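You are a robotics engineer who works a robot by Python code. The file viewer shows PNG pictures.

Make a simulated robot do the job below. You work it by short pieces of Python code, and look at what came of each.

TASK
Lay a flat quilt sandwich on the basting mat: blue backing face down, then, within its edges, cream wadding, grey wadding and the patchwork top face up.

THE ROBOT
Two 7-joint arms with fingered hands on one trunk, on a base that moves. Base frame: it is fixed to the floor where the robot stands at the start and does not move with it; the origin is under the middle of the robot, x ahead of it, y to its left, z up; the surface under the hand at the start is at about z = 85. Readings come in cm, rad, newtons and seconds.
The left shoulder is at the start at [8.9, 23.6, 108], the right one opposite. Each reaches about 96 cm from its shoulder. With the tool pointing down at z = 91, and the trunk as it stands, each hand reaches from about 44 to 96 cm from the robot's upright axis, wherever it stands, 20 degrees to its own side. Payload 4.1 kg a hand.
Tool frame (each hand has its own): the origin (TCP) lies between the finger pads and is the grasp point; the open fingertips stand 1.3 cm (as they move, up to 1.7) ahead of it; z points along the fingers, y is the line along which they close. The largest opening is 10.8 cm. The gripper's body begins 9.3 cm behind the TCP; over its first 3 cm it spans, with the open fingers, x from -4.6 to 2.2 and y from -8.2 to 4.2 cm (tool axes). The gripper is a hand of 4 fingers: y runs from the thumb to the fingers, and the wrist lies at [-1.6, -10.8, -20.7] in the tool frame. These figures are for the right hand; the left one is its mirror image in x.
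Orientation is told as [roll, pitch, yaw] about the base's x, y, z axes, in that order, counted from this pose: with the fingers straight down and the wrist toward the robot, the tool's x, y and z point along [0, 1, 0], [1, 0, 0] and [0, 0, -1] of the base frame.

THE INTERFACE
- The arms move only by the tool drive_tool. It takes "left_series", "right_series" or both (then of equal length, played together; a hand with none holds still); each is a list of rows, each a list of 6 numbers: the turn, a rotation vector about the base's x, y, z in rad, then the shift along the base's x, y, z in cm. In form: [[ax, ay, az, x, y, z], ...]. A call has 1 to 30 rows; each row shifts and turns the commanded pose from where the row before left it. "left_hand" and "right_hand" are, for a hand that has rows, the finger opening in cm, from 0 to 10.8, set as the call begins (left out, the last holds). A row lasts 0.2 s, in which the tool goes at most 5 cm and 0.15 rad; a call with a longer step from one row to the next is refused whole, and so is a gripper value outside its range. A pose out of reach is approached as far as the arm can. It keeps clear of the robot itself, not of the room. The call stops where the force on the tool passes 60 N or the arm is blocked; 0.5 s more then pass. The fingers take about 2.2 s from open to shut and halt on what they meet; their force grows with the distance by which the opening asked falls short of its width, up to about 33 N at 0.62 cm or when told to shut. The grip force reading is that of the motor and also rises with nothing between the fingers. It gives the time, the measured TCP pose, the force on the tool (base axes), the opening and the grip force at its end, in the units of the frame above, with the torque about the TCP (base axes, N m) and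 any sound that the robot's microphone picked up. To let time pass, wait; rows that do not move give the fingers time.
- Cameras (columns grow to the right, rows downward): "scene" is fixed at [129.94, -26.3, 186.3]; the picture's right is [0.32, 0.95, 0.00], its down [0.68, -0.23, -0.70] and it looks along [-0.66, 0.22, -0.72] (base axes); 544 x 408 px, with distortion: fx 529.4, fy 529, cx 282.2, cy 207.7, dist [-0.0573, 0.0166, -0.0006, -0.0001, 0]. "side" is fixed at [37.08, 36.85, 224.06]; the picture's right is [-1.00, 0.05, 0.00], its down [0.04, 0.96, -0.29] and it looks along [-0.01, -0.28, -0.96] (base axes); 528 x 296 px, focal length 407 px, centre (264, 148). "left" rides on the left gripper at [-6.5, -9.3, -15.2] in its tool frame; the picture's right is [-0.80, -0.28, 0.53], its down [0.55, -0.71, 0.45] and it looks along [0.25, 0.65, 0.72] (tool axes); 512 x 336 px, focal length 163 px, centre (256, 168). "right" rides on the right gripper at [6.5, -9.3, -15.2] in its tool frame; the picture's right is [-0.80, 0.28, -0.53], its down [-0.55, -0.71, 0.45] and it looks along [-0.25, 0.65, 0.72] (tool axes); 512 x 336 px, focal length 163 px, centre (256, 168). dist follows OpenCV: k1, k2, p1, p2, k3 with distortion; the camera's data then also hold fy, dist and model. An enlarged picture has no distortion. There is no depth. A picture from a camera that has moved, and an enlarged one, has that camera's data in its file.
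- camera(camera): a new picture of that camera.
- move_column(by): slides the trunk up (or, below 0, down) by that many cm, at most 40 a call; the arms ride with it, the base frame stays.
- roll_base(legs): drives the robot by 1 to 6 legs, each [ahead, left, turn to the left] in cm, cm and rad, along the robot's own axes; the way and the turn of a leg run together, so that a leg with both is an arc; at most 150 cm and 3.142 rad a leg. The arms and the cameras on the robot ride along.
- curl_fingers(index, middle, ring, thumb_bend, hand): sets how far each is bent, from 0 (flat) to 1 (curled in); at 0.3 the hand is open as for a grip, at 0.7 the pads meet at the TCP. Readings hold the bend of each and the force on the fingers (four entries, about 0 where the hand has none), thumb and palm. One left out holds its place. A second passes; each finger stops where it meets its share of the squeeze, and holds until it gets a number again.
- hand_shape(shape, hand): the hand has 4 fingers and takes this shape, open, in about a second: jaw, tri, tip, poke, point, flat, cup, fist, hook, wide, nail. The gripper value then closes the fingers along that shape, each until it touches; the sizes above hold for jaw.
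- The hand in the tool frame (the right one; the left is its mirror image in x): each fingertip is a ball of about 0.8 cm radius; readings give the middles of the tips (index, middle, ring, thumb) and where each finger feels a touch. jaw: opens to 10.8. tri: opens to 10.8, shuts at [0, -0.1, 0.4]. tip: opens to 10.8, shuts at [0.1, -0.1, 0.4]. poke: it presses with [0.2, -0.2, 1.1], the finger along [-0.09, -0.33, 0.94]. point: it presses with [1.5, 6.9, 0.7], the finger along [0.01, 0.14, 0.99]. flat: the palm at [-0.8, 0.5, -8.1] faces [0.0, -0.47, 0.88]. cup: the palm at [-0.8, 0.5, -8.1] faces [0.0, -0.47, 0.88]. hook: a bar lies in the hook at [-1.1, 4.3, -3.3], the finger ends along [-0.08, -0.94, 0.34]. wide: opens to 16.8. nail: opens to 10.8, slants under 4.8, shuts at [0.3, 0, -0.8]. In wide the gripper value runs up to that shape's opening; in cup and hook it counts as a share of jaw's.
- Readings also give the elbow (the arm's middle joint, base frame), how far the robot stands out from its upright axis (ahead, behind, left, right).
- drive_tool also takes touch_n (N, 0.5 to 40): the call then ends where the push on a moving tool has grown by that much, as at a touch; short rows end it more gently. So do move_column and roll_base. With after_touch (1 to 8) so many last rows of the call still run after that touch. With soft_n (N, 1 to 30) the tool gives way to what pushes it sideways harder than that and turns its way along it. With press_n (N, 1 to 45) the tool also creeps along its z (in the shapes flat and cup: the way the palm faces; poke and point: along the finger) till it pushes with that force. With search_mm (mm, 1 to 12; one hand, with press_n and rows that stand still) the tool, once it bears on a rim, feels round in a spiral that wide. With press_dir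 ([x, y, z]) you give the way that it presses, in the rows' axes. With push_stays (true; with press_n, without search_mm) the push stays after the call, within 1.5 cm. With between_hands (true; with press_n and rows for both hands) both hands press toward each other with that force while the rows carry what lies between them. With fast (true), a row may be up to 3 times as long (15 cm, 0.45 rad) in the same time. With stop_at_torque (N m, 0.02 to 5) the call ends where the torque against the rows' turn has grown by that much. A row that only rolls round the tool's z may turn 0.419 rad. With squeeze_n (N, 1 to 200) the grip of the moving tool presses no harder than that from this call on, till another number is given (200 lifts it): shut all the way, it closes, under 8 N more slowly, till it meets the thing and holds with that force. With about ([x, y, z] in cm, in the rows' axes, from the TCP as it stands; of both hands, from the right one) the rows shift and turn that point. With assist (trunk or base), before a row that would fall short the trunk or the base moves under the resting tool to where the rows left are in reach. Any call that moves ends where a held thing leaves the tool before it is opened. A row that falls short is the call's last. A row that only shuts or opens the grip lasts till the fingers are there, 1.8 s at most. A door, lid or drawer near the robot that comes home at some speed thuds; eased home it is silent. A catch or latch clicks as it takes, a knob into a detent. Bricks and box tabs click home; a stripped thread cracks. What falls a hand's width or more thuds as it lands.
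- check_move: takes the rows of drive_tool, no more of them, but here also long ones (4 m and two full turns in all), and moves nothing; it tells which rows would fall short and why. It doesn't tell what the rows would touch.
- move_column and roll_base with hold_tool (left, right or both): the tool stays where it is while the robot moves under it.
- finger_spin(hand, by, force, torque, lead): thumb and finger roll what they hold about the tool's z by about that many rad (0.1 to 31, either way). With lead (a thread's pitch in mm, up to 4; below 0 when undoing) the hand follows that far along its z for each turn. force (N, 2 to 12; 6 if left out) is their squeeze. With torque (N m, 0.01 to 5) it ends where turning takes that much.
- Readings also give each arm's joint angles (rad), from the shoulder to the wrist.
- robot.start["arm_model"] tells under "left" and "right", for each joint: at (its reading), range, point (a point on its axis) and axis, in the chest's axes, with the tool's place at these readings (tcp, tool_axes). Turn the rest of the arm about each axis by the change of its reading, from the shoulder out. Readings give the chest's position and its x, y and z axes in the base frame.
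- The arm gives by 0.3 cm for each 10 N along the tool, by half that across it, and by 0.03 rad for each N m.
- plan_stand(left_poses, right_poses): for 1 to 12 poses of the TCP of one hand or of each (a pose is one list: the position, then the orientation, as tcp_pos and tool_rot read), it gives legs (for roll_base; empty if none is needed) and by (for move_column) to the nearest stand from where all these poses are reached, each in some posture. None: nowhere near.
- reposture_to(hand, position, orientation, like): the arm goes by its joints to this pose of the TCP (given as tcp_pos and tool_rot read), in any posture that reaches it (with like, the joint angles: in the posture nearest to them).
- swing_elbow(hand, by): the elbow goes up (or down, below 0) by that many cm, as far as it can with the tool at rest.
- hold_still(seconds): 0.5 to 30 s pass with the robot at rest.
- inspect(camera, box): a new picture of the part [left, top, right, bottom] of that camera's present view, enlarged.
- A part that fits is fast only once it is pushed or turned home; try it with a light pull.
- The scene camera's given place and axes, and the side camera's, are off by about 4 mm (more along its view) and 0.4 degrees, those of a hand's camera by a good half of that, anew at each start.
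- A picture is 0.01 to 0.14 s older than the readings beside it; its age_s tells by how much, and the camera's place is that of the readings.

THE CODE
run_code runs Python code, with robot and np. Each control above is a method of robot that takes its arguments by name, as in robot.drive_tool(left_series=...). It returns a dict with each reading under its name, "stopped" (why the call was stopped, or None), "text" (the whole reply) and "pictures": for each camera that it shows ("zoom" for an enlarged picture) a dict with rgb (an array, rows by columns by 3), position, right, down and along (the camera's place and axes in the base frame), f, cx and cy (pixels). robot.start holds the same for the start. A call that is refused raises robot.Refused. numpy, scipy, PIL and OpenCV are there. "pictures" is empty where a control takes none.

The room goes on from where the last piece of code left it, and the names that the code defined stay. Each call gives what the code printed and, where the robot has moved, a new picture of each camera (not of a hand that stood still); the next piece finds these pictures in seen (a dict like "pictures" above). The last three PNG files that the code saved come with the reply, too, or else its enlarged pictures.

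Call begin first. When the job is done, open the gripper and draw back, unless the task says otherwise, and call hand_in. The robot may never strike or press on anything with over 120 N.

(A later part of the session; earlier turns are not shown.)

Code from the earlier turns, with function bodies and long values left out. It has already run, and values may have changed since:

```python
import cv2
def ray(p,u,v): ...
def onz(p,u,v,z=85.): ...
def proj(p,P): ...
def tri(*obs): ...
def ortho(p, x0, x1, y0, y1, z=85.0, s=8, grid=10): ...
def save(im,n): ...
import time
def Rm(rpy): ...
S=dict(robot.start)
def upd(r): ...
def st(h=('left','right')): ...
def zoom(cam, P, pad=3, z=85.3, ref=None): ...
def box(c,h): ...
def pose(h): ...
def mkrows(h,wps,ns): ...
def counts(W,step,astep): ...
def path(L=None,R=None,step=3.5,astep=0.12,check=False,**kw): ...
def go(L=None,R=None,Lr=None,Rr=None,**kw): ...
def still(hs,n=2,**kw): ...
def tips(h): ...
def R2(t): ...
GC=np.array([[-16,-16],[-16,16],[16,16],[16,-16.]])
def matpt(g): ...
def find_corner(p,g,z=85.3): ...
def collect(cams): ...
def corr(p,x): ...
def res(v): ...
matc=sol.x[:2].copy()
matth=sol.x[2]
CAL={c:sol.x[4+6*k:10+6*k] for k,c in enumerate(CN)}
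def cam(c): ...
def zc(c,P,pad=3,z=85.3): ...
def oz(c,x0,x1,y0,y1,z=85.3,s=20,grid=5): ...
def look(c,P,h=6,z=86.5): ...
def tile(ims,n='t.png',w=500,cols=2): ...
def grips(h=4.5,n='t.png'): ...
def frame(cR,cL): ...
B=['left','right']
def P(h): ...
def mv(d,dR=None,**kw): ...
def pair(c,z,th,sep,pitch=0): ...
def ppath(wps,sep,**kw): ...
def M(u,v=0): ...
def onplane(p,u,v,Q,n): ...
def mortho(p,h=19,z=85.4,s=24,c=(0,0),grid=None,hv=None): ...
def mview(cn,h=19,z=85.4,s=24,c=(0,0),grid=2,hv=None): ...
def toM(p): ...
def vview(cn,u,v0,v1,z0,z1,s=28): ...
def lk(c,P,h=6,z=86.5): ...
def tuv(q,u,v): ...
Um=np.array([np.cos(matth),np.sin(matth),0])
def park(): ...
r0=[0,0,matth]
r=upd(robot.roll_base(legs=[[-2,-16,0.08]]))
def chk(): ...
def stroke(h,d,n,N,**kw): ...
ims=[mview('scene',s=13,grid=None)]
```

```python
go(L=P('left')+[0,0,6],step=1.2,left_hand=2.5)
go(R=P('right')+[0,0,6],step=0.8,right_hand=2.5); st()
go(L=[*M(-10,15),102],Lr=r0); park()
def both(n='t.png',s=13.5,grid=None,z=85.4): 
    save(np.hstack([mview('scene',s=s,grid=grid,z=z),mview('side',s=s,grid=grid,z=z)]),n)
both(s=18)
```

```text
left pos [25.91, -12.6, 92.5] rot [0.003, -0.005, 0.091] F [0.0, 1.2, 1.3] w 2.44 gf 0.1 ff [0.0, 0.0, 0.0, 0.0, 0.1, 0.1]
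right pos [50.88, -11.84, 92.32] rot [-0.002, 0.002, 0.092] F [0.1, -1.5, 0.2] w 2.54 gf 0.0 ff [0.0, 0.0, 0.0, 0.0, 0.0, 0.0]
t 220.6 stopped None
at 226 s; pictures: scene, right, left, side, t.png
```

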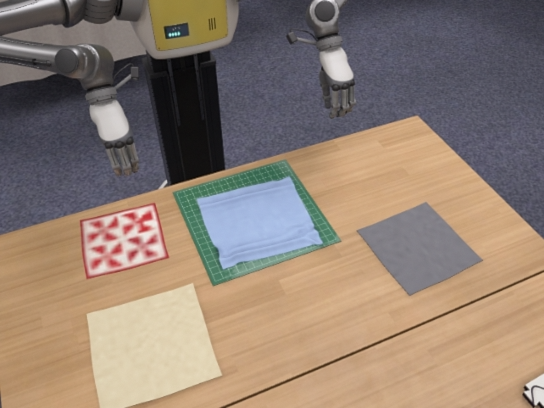

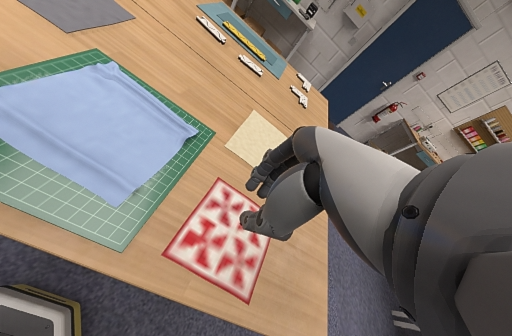

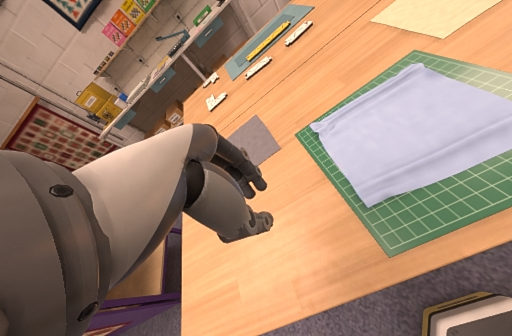

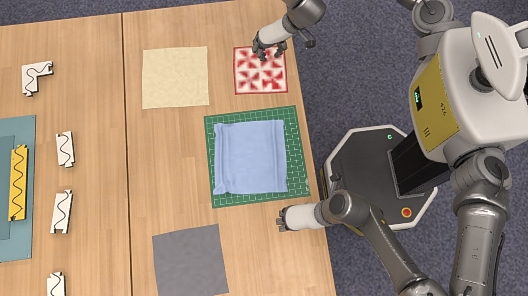

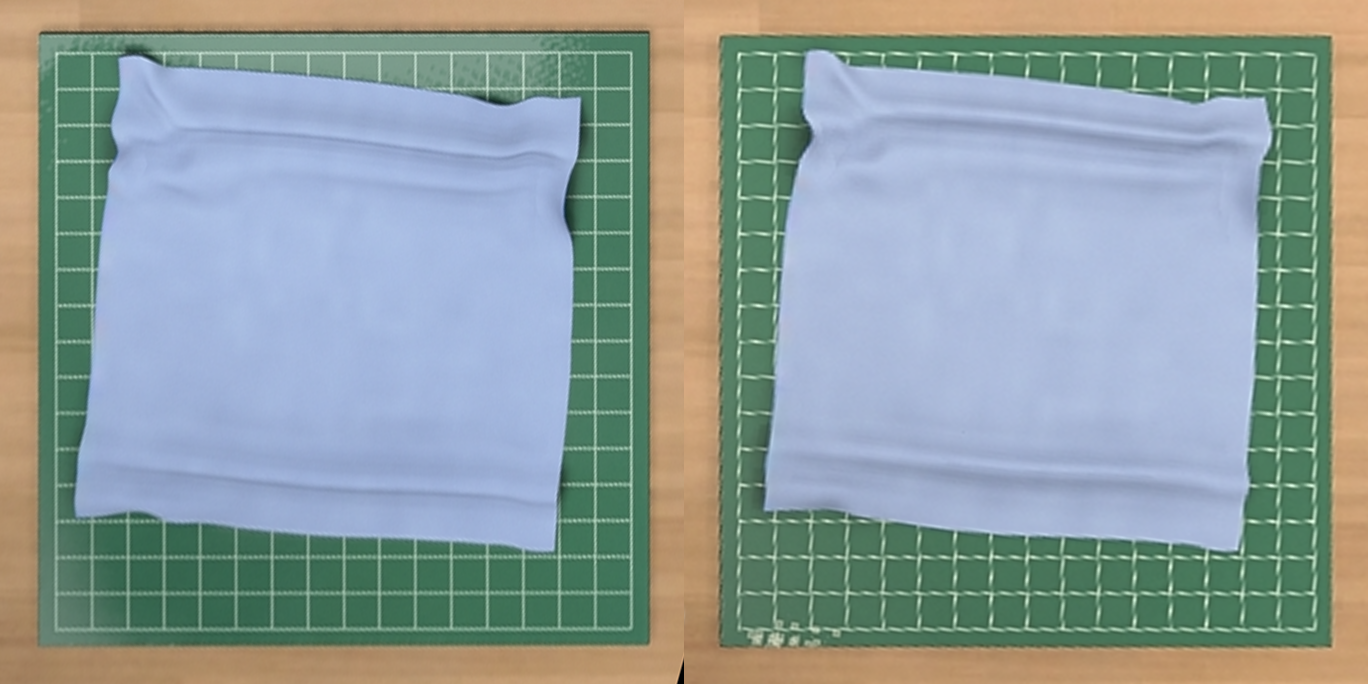

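```python
still(B,3,left_hand=8,right_hand=8)
def tcp_for(h,uv,zc_,rpy,idx=(0,1)):
    t=np.array(S[h+'_fingertips'])[list(idx)].mean(0)
    return np.array([*M(*uv),zc_])-Rm(rpy)@t
rp=[0,0.12,matth]
def fgo(L=None,R=None,z=88.5,Lr=None,Rr=None,**kw):
    Lr=Lr or rp; Rr=Rr or rp
    return go(L=None if L is None else tcp_for('left',L,z,Lr),R=None if R is None else tcp_for('right',R,z,Rr),Lr=None if L is None else Lr,Rr=None if R is None else Rr,**kw)
fgo((-6.6,11.5),(-7.5,-9),z=92)
fgo((-6.6,11.5),(-7.5,-9),z=86.7,step=1.0)
still(B,7,press_n=5); st(); print(tips('left'),tips('right'))
a=mview('scene',s=18,grid=None)
mv(np.array([0,0,5]),step=1.5)
b=mview('scene',s=18,grid=None)
save(np.hstack([a,b]),'t.png')
```

```text
left pos [25.55, 8.19, 87.13] rot [-0.001, 0.114, 0.093] F [0.0, -0.3, 4.2] w 7.76 gf 0.1 ff [0.0, 0.0, 0.0, 0.0, 0.0, 0.0]
right pos [26.73, -12.17, 87.12] rot [0.006, 0.104, 0.092] F [0.3, -0.5, 5.3] w 8.18 gf 0.1 ff [0.1, 0.0, 0.0, 0.0, 0.0, 0.0]
t 234.1 stopped None
[[30.2   7.69 86.2 ]
 [30.19  9.68 86.2 ]
 [30.03 11.39 86.59]
 [20.68  8.2  87.55]] [[ 31.41 -10.92  86.3 ]
 [ 31.56 -12.71  86.23]
 [ 31.73 -14.37  86.54]
 [ 21.94 -13.06  87.24]]
at 235 s; pictures: scene, right, left, side, t.png
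```

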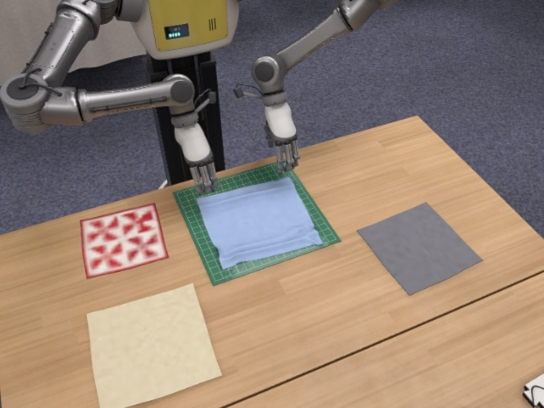

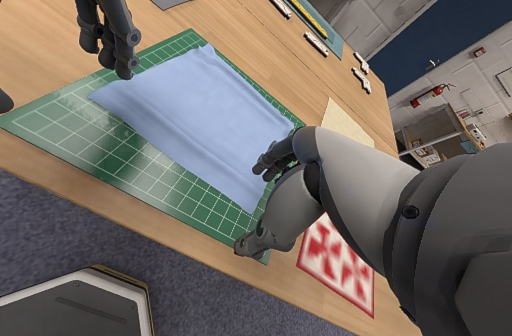

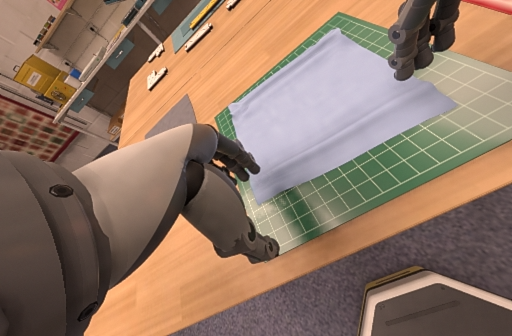

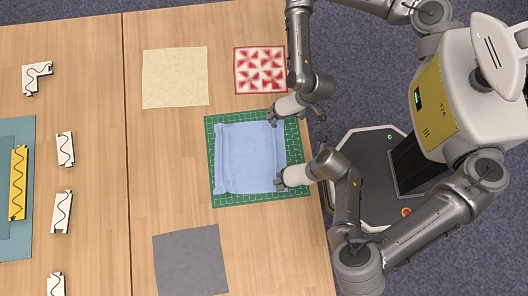

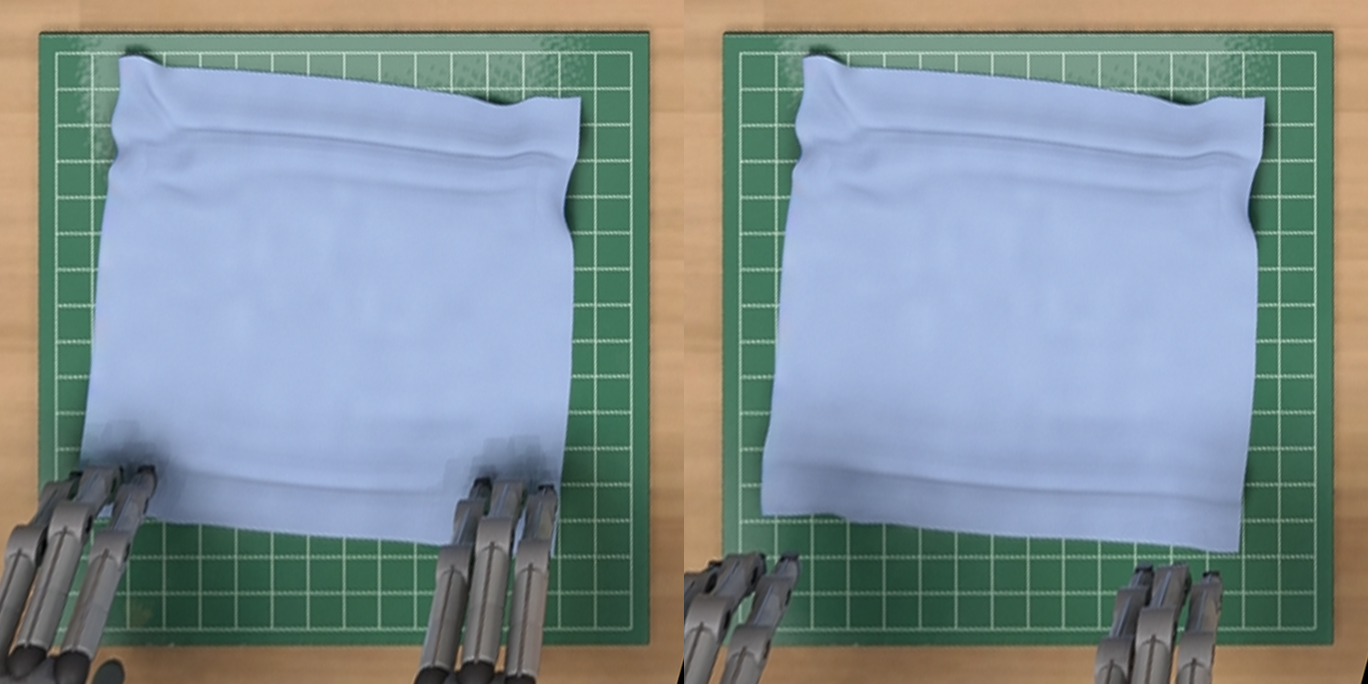

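```python
rs=[0,-0.02,matth-0.07]
go(L=[*M(-6.6,10.5),90],R=[*M(-8.0,-8),90],Lr=rs,Rr=rs,left_hand=3,right_hand=3)
go(L=[*M(-6.6,10.5),87.0],R=[*M(-8.0,-8),87.0],step=1)
still(B,8,press_n=8); st(); print(tips('left'),tips('right'))
ims=[mview('scene',s=13,grid=None)]
for w in (4.2,5.4):
    still(B,4,press_n=8,left_hand=w,right_hand=w); st(); print(tips('left')[[0,3]],tips('right')[[0,3]])
    ims.append(mview('scene',s=13,grid=None))
mv(np.array([0,0,6]),step=1.5)
ims.append(mview('scene',s=13,grid=None)); tile(ims,w=494)
```

```text
left pos [30.42, 7.81, 86.67] rot [-0.004, -0.019, 0.02] F [0.0, 1.1, 7.2] w 2.99 gf 0.1 ff [0.0, 0.2, 0.0, 0.1, 6.7, 0.0]
right pos [30.79, -10.62, 86.71] rot [-0.001, -0.012, 0.026] F [-0.7, -1.1, 6.8] w 2.96 gf 0.1 ff [0.0, 0.0, 0.1, 0.0, 0.0, 0.0]
t 239.5 stopped None
[[32.74  7.04 86.22]
 [32.65  8.87 86.37]
 [32.62 10.63 86.71]
 [28.15  7.91 86.37]] [[ 33.09  -9.79  86.31]
 [ 33.07 -11.56  86.34]
 [ 33.11 -13.27  86.76]
 [ 28.48 -10.76  86.29]]
left pos [30.42, 7.7, 86.61] rot [-0.004, -0.019, 0.02] F [2.6, -0.2, 8.8] w 4.29 gf 0.1 ff [0.0, 0.0, 0.1, 0.0, 8.5, 0.0]
right pos [30.89, -10.79, 86.49] rot [0.001, -0.02, 0.024] F [-0.4, 0.4, 6.9] w 3.35 gf 0.1 ff [0.0, 0.1, 0.0, 0.0, 0.0, 0.1]
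t 241.2 stopped None
[[33.36  6.84 86.35]
 [27.4   7.82 86.26]] [[ 33.01  -9.94  86.26]
 [ 29.04 -10.87  86.31]]
left pos [30.31, 7.78, 86.69] rot [0.0, -0.018, 0.018] F [-0.4, -0.9, 10.3] w 5.21 gf 0.0 ff [0.0, 0.0, 0.0, 0.1, 9.7, 0.1]
right pos [30.66, -10.75, 86.66] rot [-0.001, -0.01, 0.027] F [-1.7, -0.8, 8.5] w 5.25 gf 0.1 ff [0.0, 0.0, 0.0, 0.0, 0.3, 0.1]
t 246.5 stopped None
[[33.69  6.92 86.26]
 [26.94  8.04 86.44]] [[ 34.03  -9.77  86.24]
 [ 27.21 -11.12  86.36]]
at 248 s; pictures: scene, right, left, side, t.png
```

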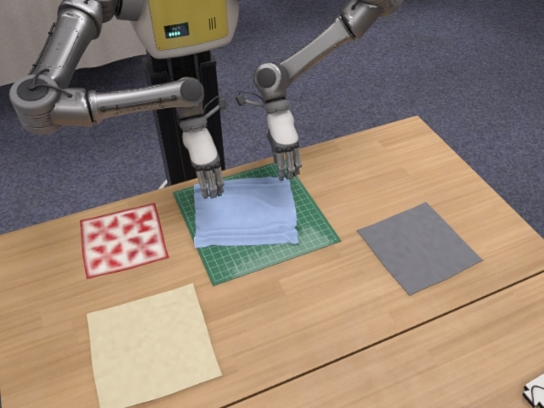

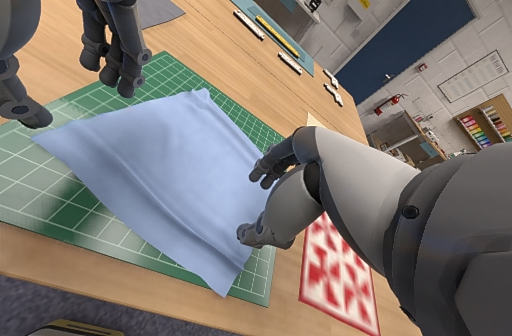

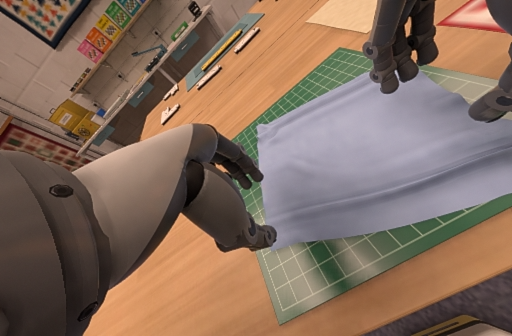

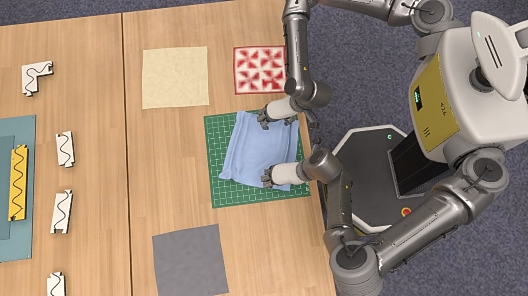

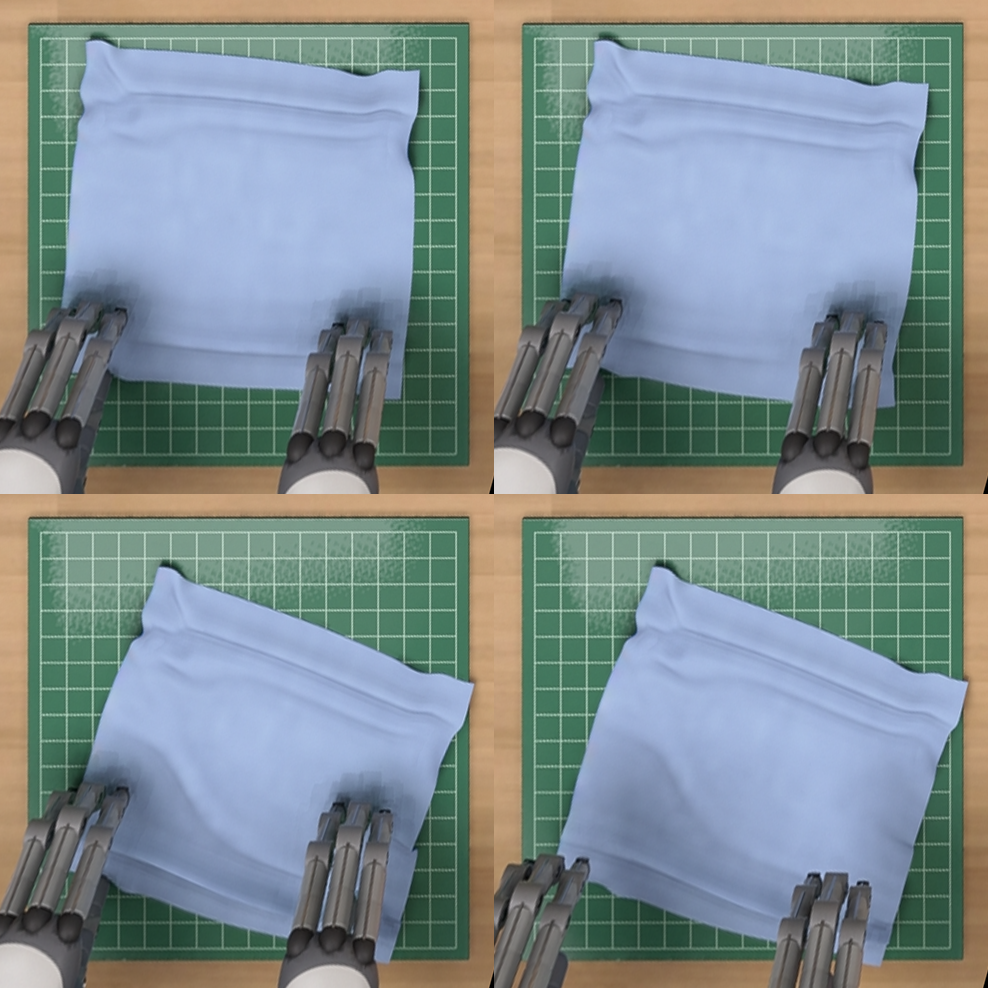

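```python
park(); still(B,3,left_hand=8,right_hand=8)
both(s=18,grid=2)
```

```text
at 253 s; pictures: scene, right, left, side, t.png
```

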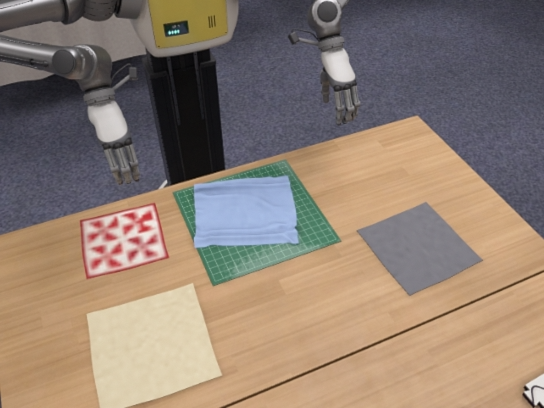

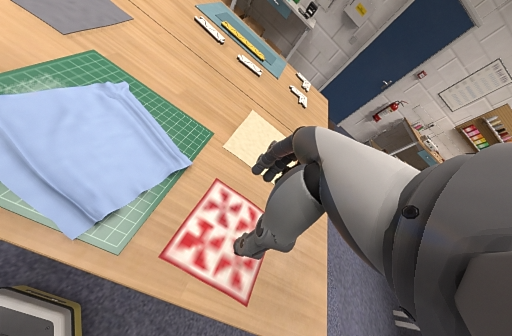

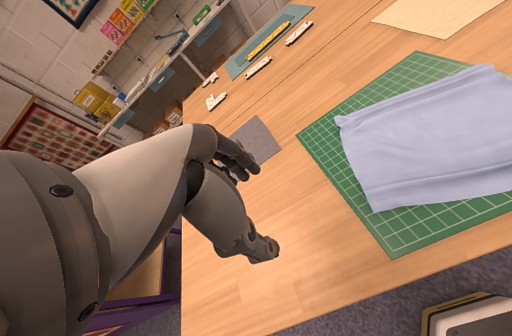

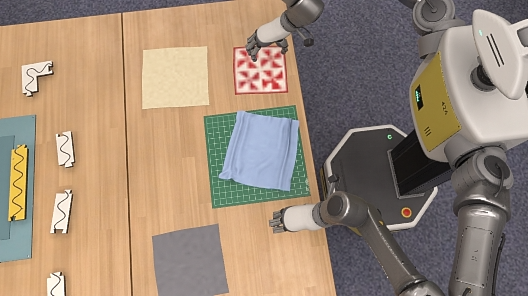

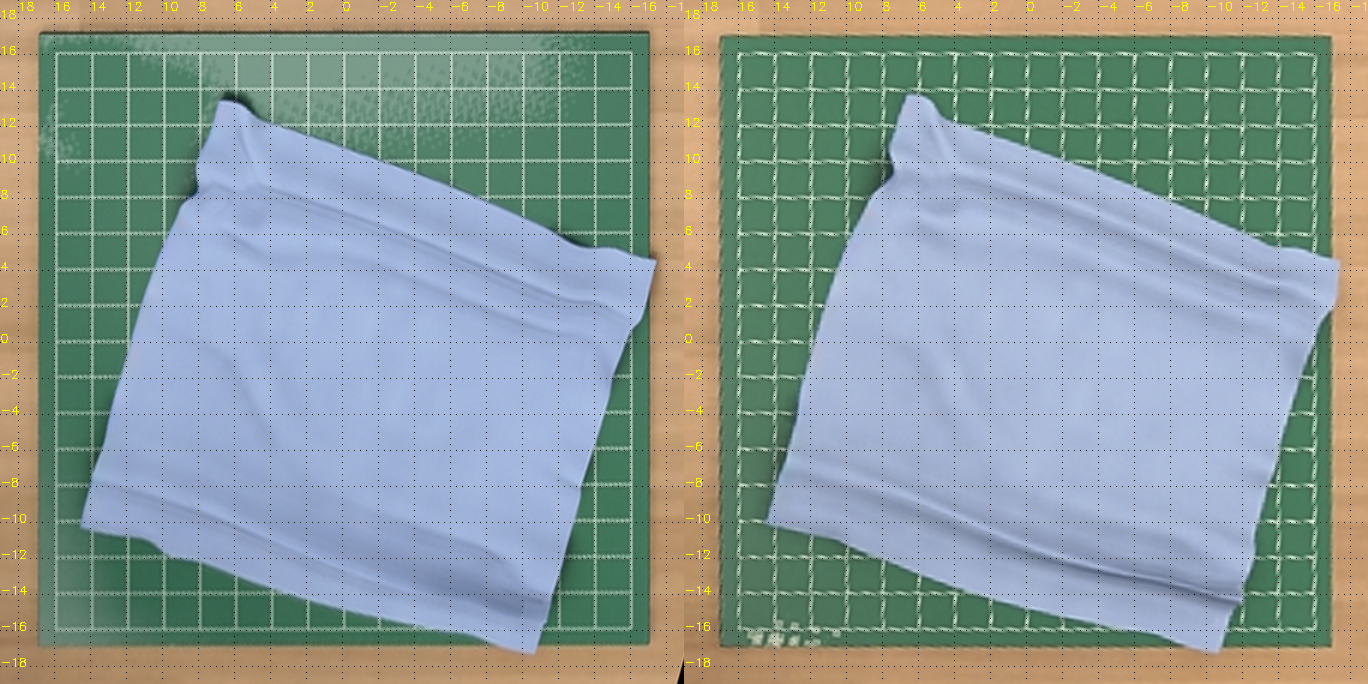

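```python
def fr(dyaw=0,pitch=0.12): return [0,pitch,matth+dyaw]
def ftip(h,idx=(0,1)): t=tips(h)[list(idx)].mean(0); return np.r_[toM(t),t[2]].round(2)
def fdrag(L=None,R=None,Lr=None,Rr=None,N=4,step=0.5,**kw):
    a={}
    for h,k,t,r_ in (('left','L',L,Lr),('right','R',R,Rr)):
        if t is None: continue
        r_=r_ or list(S[h+'_tool_rot']); q=tcp_for(h,t,86,r_); q[2]=P(h)[2]; a[k]=q; a[k+'r']=r_
    return go(**a,step=step,astep=0.05,press_n=N,**kw)
fgo((11.3,5.0),(3.3,-14.6),z=92,Lr=fr(-0.33),Rr=fr(-0.33))
fgo((11.3,5.0),(3.3,-14.6),z=86.7,Lr=fr(-0.33),Rr=fr(-0.33),step=1.0)
still(B,7,press_n=4); print(ftip('left'),ftip('right'))
ims=[mview('scene',s=13,grid=None)]
fdrag((11.8,8.0),(7.8,-13.0),fr(-0.17),fr(-0.17)); st(); ims.append(mview('scene',s=13,grid=None))
fdrag((12,11.2),(12.2,-11.0),fr(0),fr(0)); st(); ims.append(mview('scene',s=13,grid=None)); ims.append(mview('side',s=13,grid=None))
print(ftip('left'),ftip('right'))
tile(ims,w=494)
```

```text
[11.23  5.1  86.25] [  3.37 -14.58  86.18]
left pos [44.47, 7.15, 87.28] rot [-0.005, 0.121, -0.082] F [0.1, -0.9, 2.9] w 7.85 gf 0.0 ff [0.1, 0.1, 0.0, 0.0, 0.0, 0.0]
right pos [42.27, -14.11, 87.29] rot [-0.003, 0.12, -0.085] F [-0.7, 0.2, 5.5] w 8.22 gf 0.1 ff [0.0, 0.0, 0.1, 0.0, 0.1, 0.0]
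t 262.0 stopped None
left pos [44.31, 9.3, 87.18] rot [0.001, 0.117, 0.092] F [0.3, -1.7, 4.6] w 7.87 gf 0.2 ff [0.1, 0.0, 0.1, 0.0, 0.0, 0.0]
right pos [46.61, -12.51, 87.37] rot [0.006, 0.126, 0.099] F [-1.4, 0.0, 5.7] w 8.14 gf 0.1 ff [0.0, 0.0, 0.1, 0.0, 0.1, 0.1]
t 264.6 stopped None
[11.93 10.91 86.22] [ 12.18 -11.03  86.4 ]
at 265 s; pictures: scene, right, left, side, t.png
```

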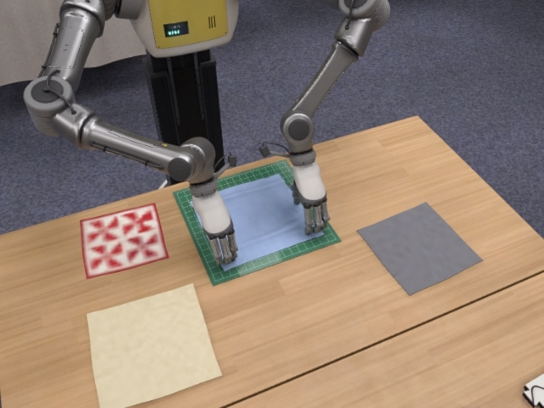

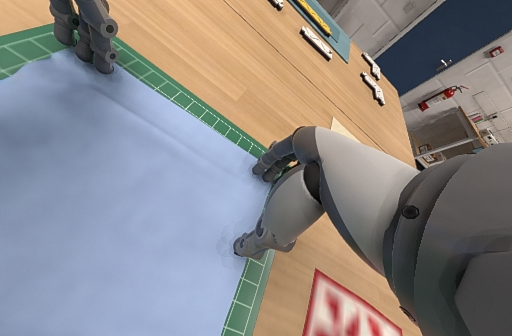

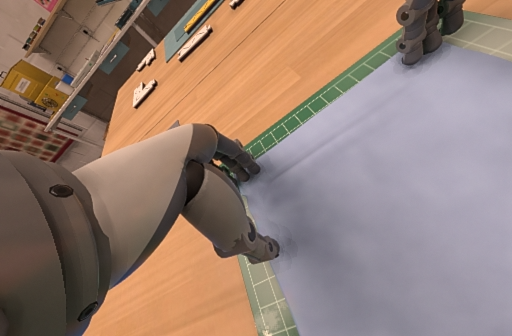

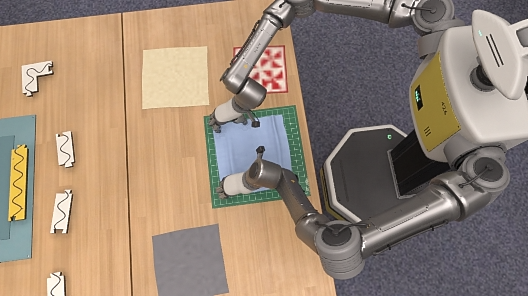

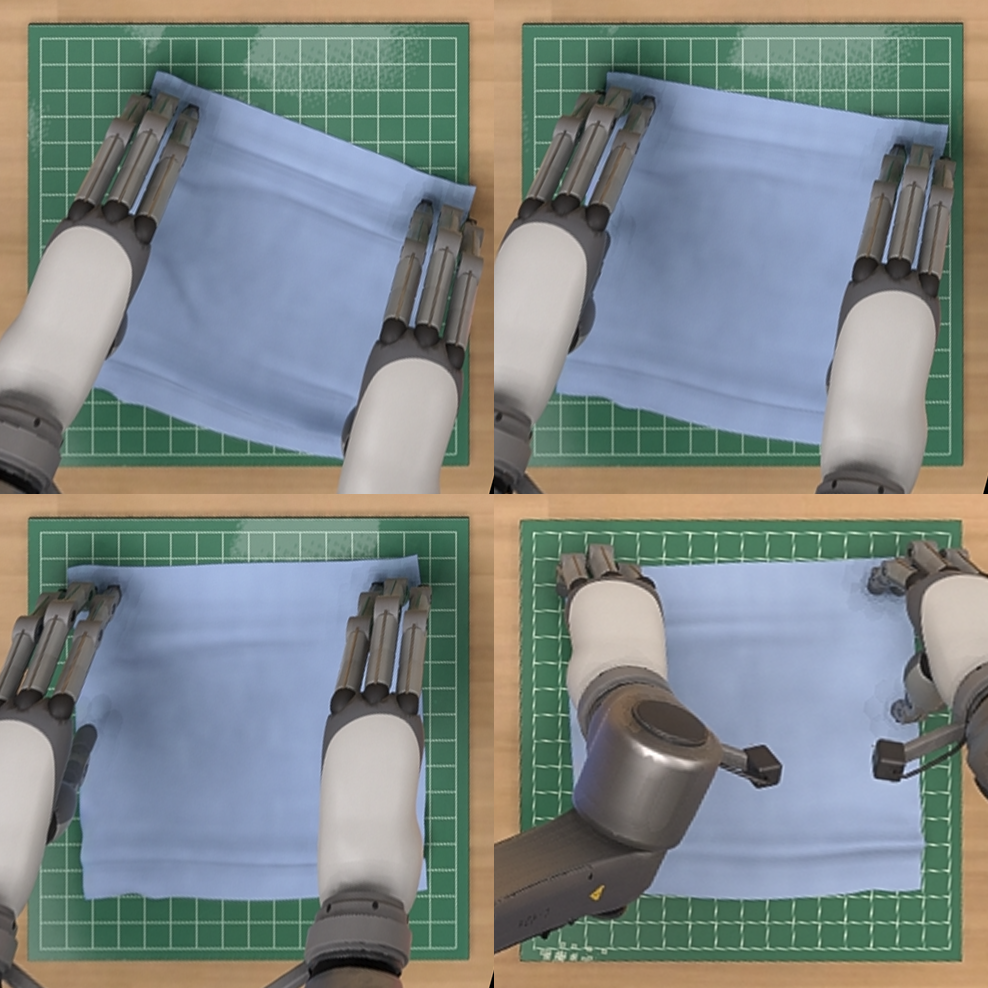

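```python
go(L=P('left')+[0,0,6],step=1.5)
still(['right'],4,press_n=8,push_stays=True)
fgo(L=(-6.5,5),z=93); fgo(L=(-6.5,-10.5),z=92); fgo(L=(-6.5,-10.5),z=86.7,step=1.0)
still(['left'],6,press_n=4); print(ftip('left'))
ims=[]
for u in (-9,-11,-12.6):
    fdrag(L=(u,-10.7),N=4,step=0.4); st(); ims.append(mview('side',s=13,grid=None))
go(L=P('left')+[0,0,6],step=1.5)
fgo(L=(-6.5,11),z=93); go(R=P('right')+[0,0,6],step=1.5)
ims.append(mview('scene',s=13,grid=None))
tile(ims,w=494)
```

```text
[ -6.17 -10.72  86.29]
left pos [25.43, -14.16, 87.25] rot [0.0, 0.113, 0.094] F [2.3, 0.3, 4.0] w 7.92 gf 0.1 ff [0.1, 0.0, 0.0, 0.1, 0.1, 0.1]
right pos [46.69, -12.57, 87.24] rot [0.006, 0.119, 0.1] F [-0.3, 0.5, 7.4] w 8.12 gf 0.1 ff [0.0, 0.0, 0.0, 0.0, 0.0, 0.0]
t 276.4 stopped None
left pos [23.27, -14.33, 87.0] rot [0.0, 0.114, 0.094] F [0.3, 1.5, 3.6] w 7.71 gf 0.2 ff [0.1, 0.0, 0.0, 0.0, 0.1, 0.0]
right pos [46.67, -12.49, 87.24] rot [0.007, 0.119, 0.098] F [-0.9, 0.4, 8.4] w 8.16 gf 0.1 ff [0.0, 0.0, 0.1, 0.0, 0.0, 0.0]
t 278.0 stopped None
left pos [22.18, -14.59, 87.29] rot [0.002, 0.114, 0.094] F [0.5, 0.1, 1.4] w 7.81 gf 0.1 ff [0.0, 0.0, 0.0, 0.0, 0.0, 0.0]
right pos [46.61, -12.45, 87.26] rot [0.006, 0.121, 0.101] F [-2.3, 1.3, 8.8] w 8.09 gf 0.1 ff [0.0, 0.0, 0.0, 0.1, 0.0, 0.0]
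t 279.3 stopped None
at 284 s; pictures: scene, right, left, side, t.png
```

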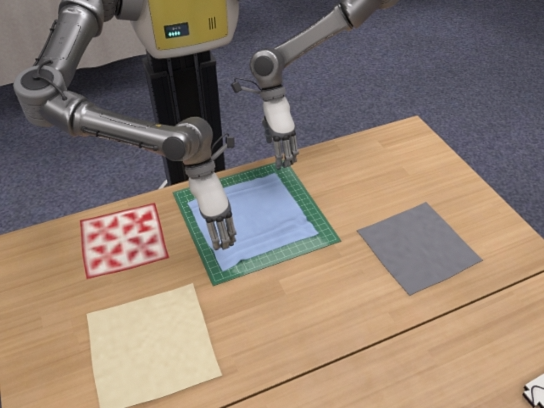

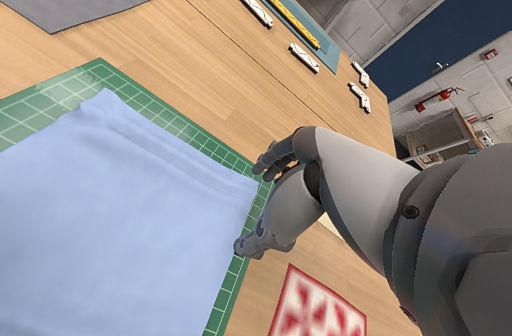

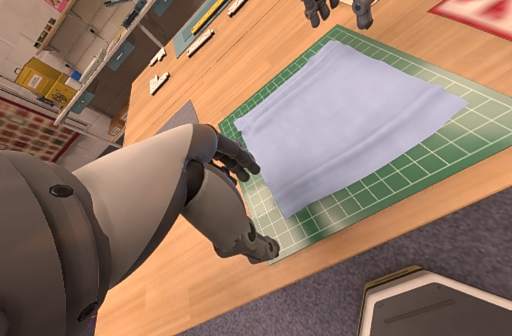

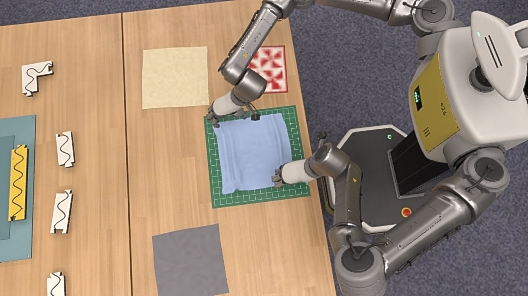

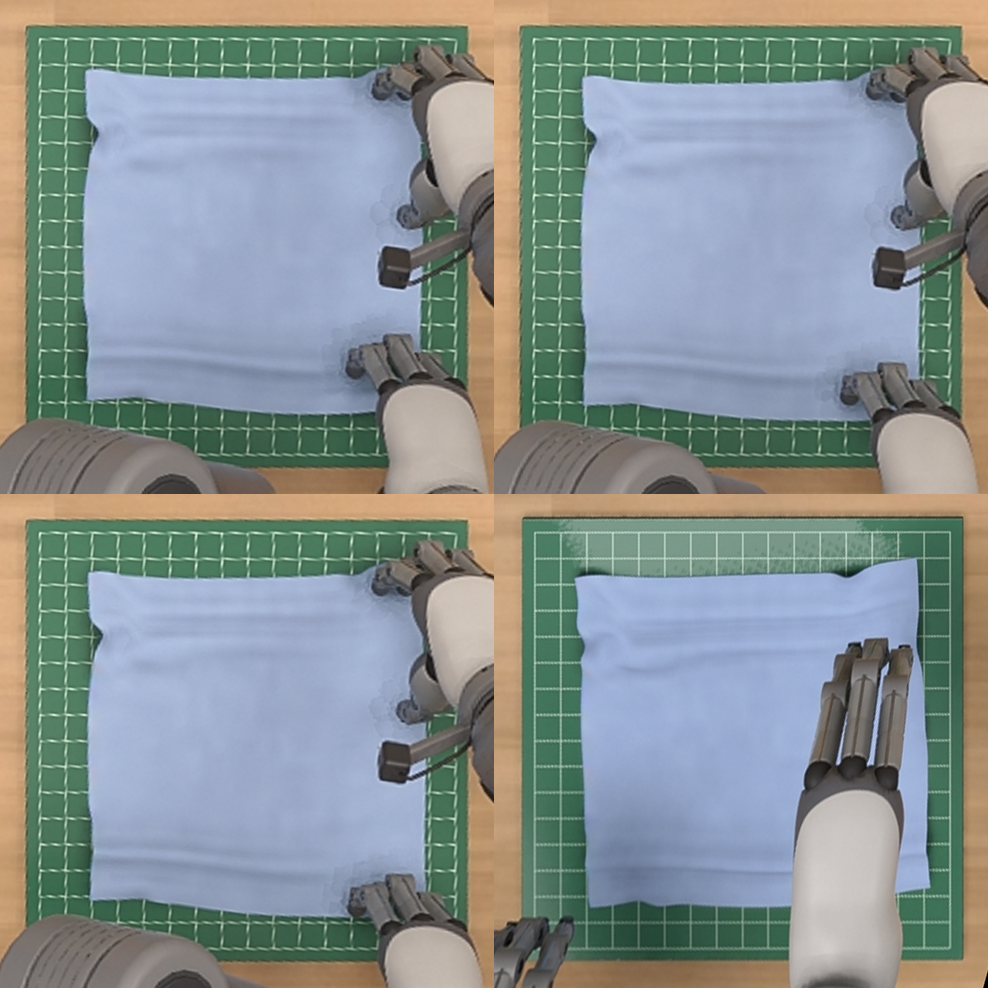

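```python
park()
a=mview('scene',s=18,grid=None)
t0=time.time()
for k in range(2): upd(robot.hold_still(seconds=30))
print(time.time()-t0)
b=mview('scene',s=18,grid=None)
save(np.hstack([a,b]),'t.png')
def bmask(im): 
    im=im.astype(int); return ((im[...,2]>im[...,0]+10)&(im[...,2]>im[...,1]+8))
print(bmask(a).sum()/18**2,bmask(b).sum()/18**2)
```

```text
40.74028563499451
670.5432098765432 670.5679012345679
at 347 s; pictures: scene, right, left, side, t.png
```

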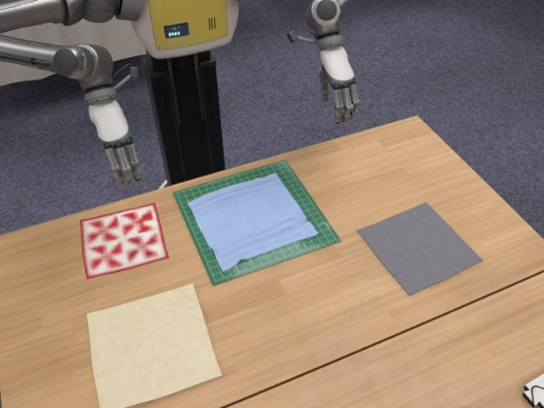

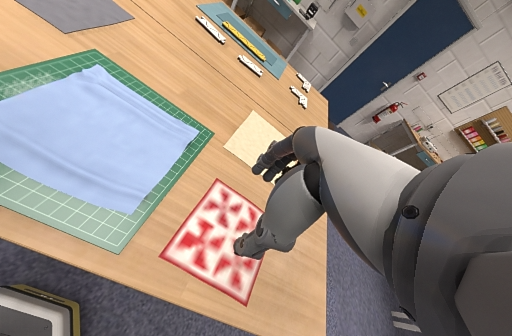

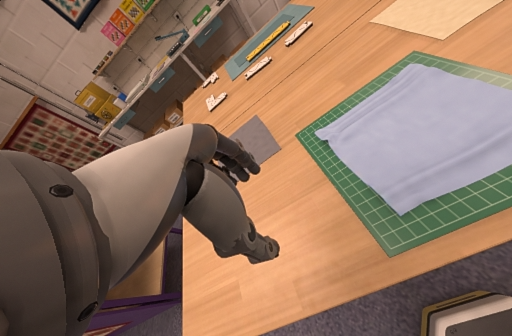

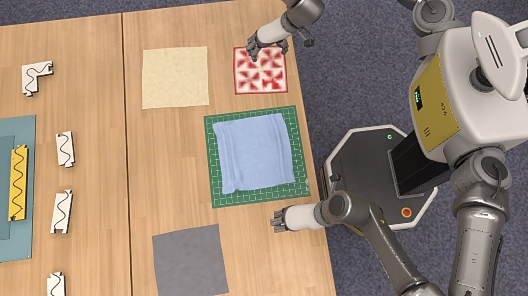

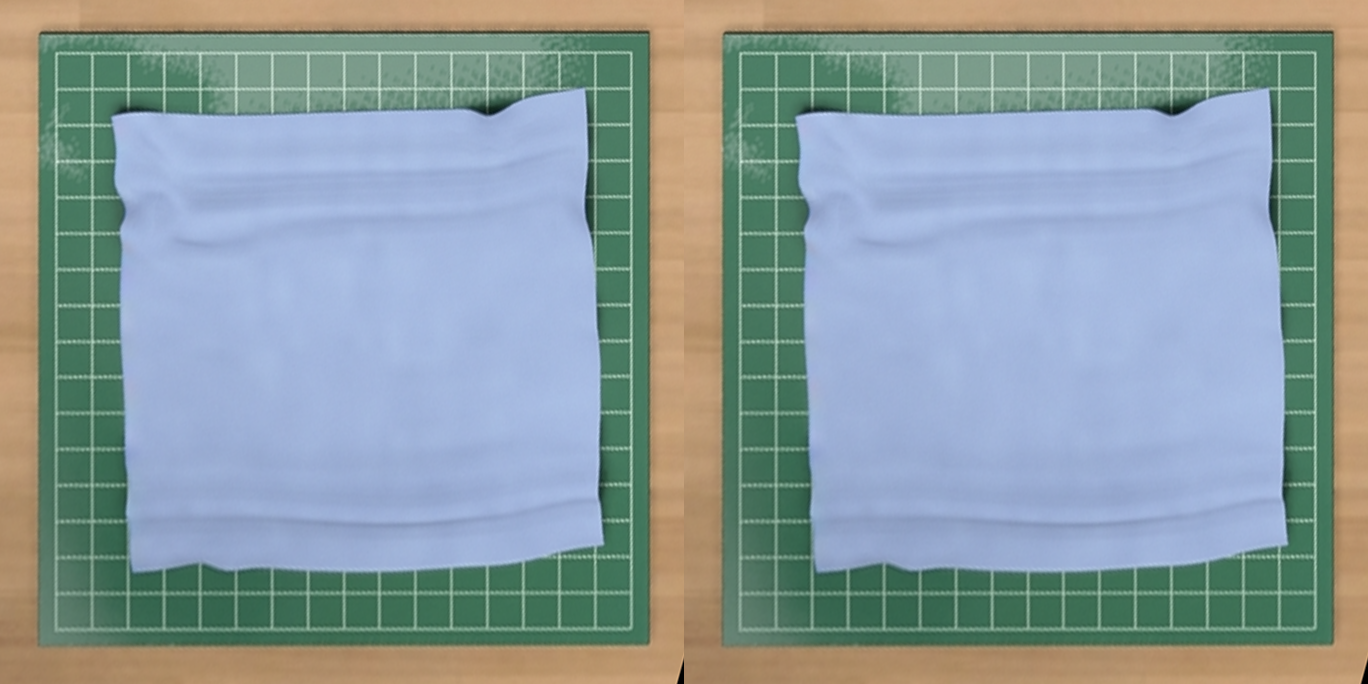

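```python
from scipy import ndimage as ndi
def edge_heights(maskf,h=16,z0=85.4,cams=('side','scene','left','right'),hs=np.arange(-0.3,2.5,0.05),show=True):
    s=20; D={}
    for c in cams:
        p=zc(c,[M(a*h,b*h) for a in(-1,1) for b in(-1,1)],z=z0); im=mortho(p,19,z0,s)
        m=ndi.binary_fill_holes(maskf(im)); l,nn=ndi.label(m); m=l==(1+np.argmax(ndi.sum(m,l,range(1,nn+1))))
        D[c]=(p,(ndi.distance_transform_edt(m)-ndi.distance_transform_edt(~m))/s,m,im)
    cont=max(cv2.findContours(D[cams[0]][2].astype(np.uint8),cv2.RETR_EXTERNAL,cv2.CHAIN_APPROX_NONE)[0],key=len)[::25,0]
    out=[]
    for cc,rr in cont:
        X=np.array([*M(19-rr/s,19-cc/s),z0]); o=D[cams[0]][0]['position']
        Xs=X+(o-X)[None]*(hs/(o[2]-z0))[:,None]; cost=np.zeros(len(hs))
        for c in cams[1:]:
            o2=D[c][0]['position']; Y=Xs+(Xs-o2)*((Xs[:,2]-z0)/(o2[2]-Xs[:,2]))[:,None]
            uv=(Y[:,:2]-matc)@R2(matth)
            cost+=np.minimum(np.abs(ndi.map_coordinates(D[c][1],[(19-uv[:,0])*s,(19-uv[:,1])*s],order=1)),0.5)**2
        k=np.argmin(cost); out.append([*toM(Xs[k]),hs[k]])
    out=np.array(out); im=D[cams[0]][3].copy()
    for u,v,hh in out: cv2.putText(im,'%d'%round(hh*10),(int((19-v)*s)-6,int((19-u)*s)+4),0,0.42,(255,0,0),1)
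    if show: save(im,'h.png')
    return out
go(L=[*M(4,27),102],R=[*M(4,-28),102])
o=edge_heights(bmask)
```

```text
at 348 s; pictures: scene, right, left, side, h.png
```

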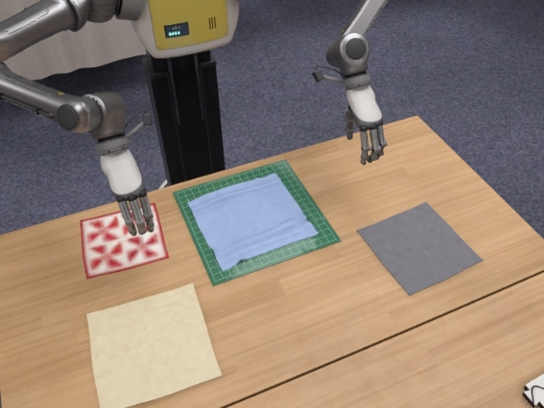

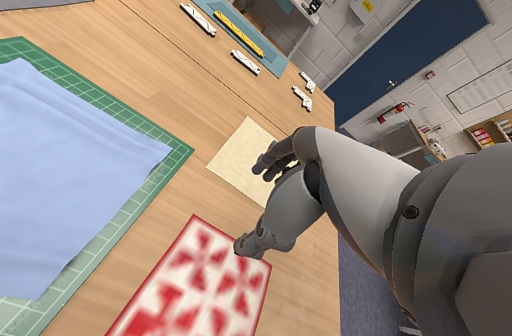

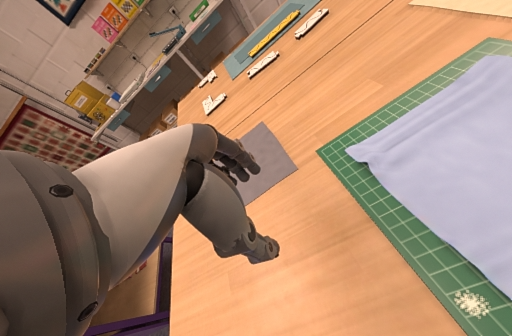

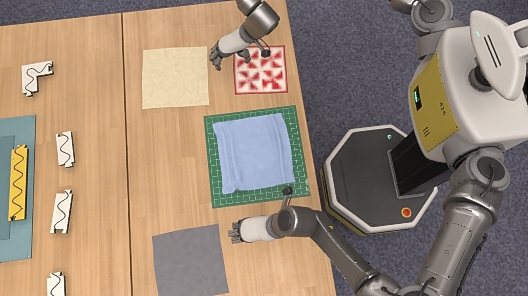

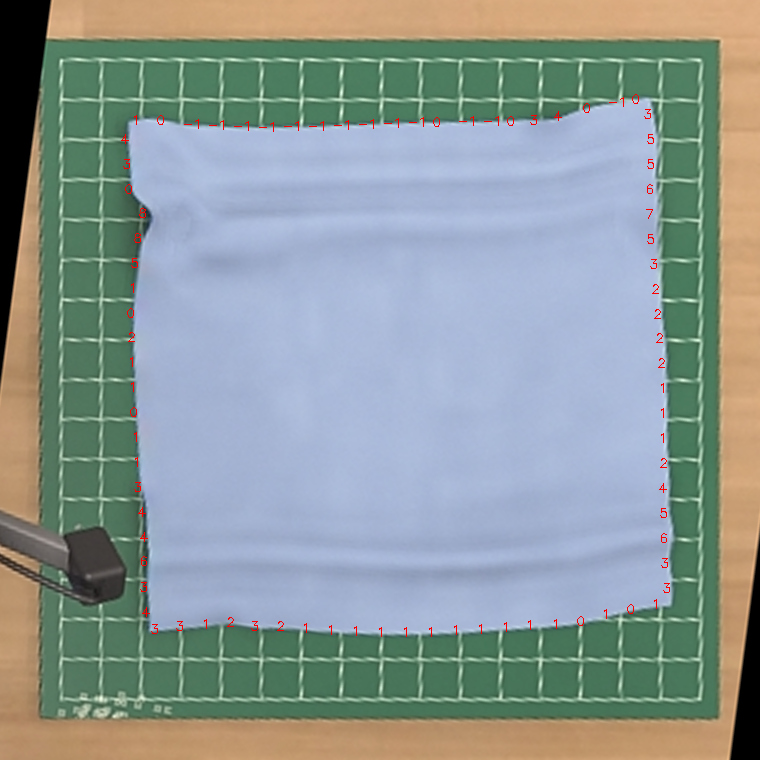

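```python
def extent(maskf,cn='side',z=85.45,s=20):
    m=ndi.binary_fill_holes(maskf(mview(cn,s=s,grid=None,z=z))); l,nn=ndi.label(m); m=l==(1+np.argmax(ndi.sum(m,l,range(1,nn+1))))
    o={}
    for v in (10,5,0,-5,-10):
        r_=np.nonzero(m[:,int((19-v)*s)])[0]
        if len(r_): o['v%d'%v]=(round(19-r_.min()/s,2),round(19-(r_.max()+1)/s,2),round((np.ptp(r_)+1)/s,2))
    for u in (10,5,0,-5,-10):
        r_=np.nonzero(m[int((19-u)*s)])[0]
        if len(r_): o['u%d'%u]=(round(19-r_.min()/s,2),round(19-(r_.max()+1)/s,2),round((np.ptp(r_)+1)/s,2))
    print('area',m.sum()/s/s,{k:tuple(float(x) for x in v) for k,v in o.items()})
extent(bmask)
fgo(L=(11.2,10.3),z=93); fgo(R=(-10.5,-12),z=96); fgo(R=(-10.8,9.5),z=93)
fgo((11.2,10.3),(-10.8,9.5),z=86.7,step=1.0)
still(B,8,press_n=8); print(ftip('left'),ftip('right'))
fdrag((12.3,10.5),(-12.2,9.7),N=8,step=0.25); st(); print(ftip('left'),ftip('right'))
a=mview('scene',s=18,grid=None)
still(B,30,press_n=8);still(B,20,press_n=8); st()
mv(np.array([0,0,6]),step=1.2)
fgo(R=(-10.5,-15),z=98); park()
extent(bmask)
save(np.hstack([a,mview('scene',s=18,grid=None)]),'t.png')
```

```text
area 664.5699999999999 {'v10': (12.8, -12.4, 25.2), 'v5': (12.65, -12.4, 25.05), 'v0': (12.8, -12.7, 25.5), 'v-5': (12.9, -12.55, 25.45), 'v-10': (13.5, -12.15, 25.65), 'u10': (12.5, -13.8, 26.3), 'u5': (12.2, -13.95, 26.15), 'u0': (12.25, -14.3, 26.55), 'u-5': (12.05, -14.4, 26.45), 'u-10': (11.65, -14.5, 26.15)}
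[11.18 10.28 86.2 ] [-10.94   9.25  86.15]
left pos [44.52, 8.68, 87.03] rot [-0.004, 0.106, 0.095] F [-2.7, 0.3, 8.4] w 7.71 gf 0.1 ff [0.0, 0.0, 0.0, 0.0, 0.0, 0.0]
right pos [20.36, 5.92, 87.18] rot [0.0, 0.108, 0.094] F [2.5, -0.4, 5.0] w 8.14 gf 0.1 ff [0.0, 0.0, 0.0, 0.0, 0.0, 0.0]
t 361.3 stopped None
[12.06 10.37 86.12] [-12.21   9.79  86.29]
left pos [44.69, 8.71, 87.03] rot [-0.004, 0.106, 0.095] F [-2.5, -0.3, 7.7] w 7.8 gf 0.0 ff [0.0, 0.0, 0.0, 0.0, 0.0, 0.1]
right pos [20.45, 5.99, 87.1] rot [0.001, 0.106, 0.094] F [2.0, -0.3, 8.6] w 8.13 gf 0.0 ff [0.0, 0.0, 0.0, 0.0, 0.0, 0.1]
t 371.9 stopped None
area 661.5125 {'v10': (13.7, -11.75, 25.45), 'v5': (13.15, -12.15, 25.3), 'v0': (12.95, -12.35, 25.3), 'v-5': (12.75, -12.25, 25.0), 'v-10': (13.15, -11.8, 24.95), 'u10': (12.65, -13.55, 26.2), 'u5': (12.7, -13.55, 26.25), 'u0': (12.55, -13.75, 26.3), 'u-5': (12.35, -13.8, 26.15), 'u-10': (12.5, -13.85, 26.35)}
at 378 s; pictures: scene, right, left, side, t.png
```

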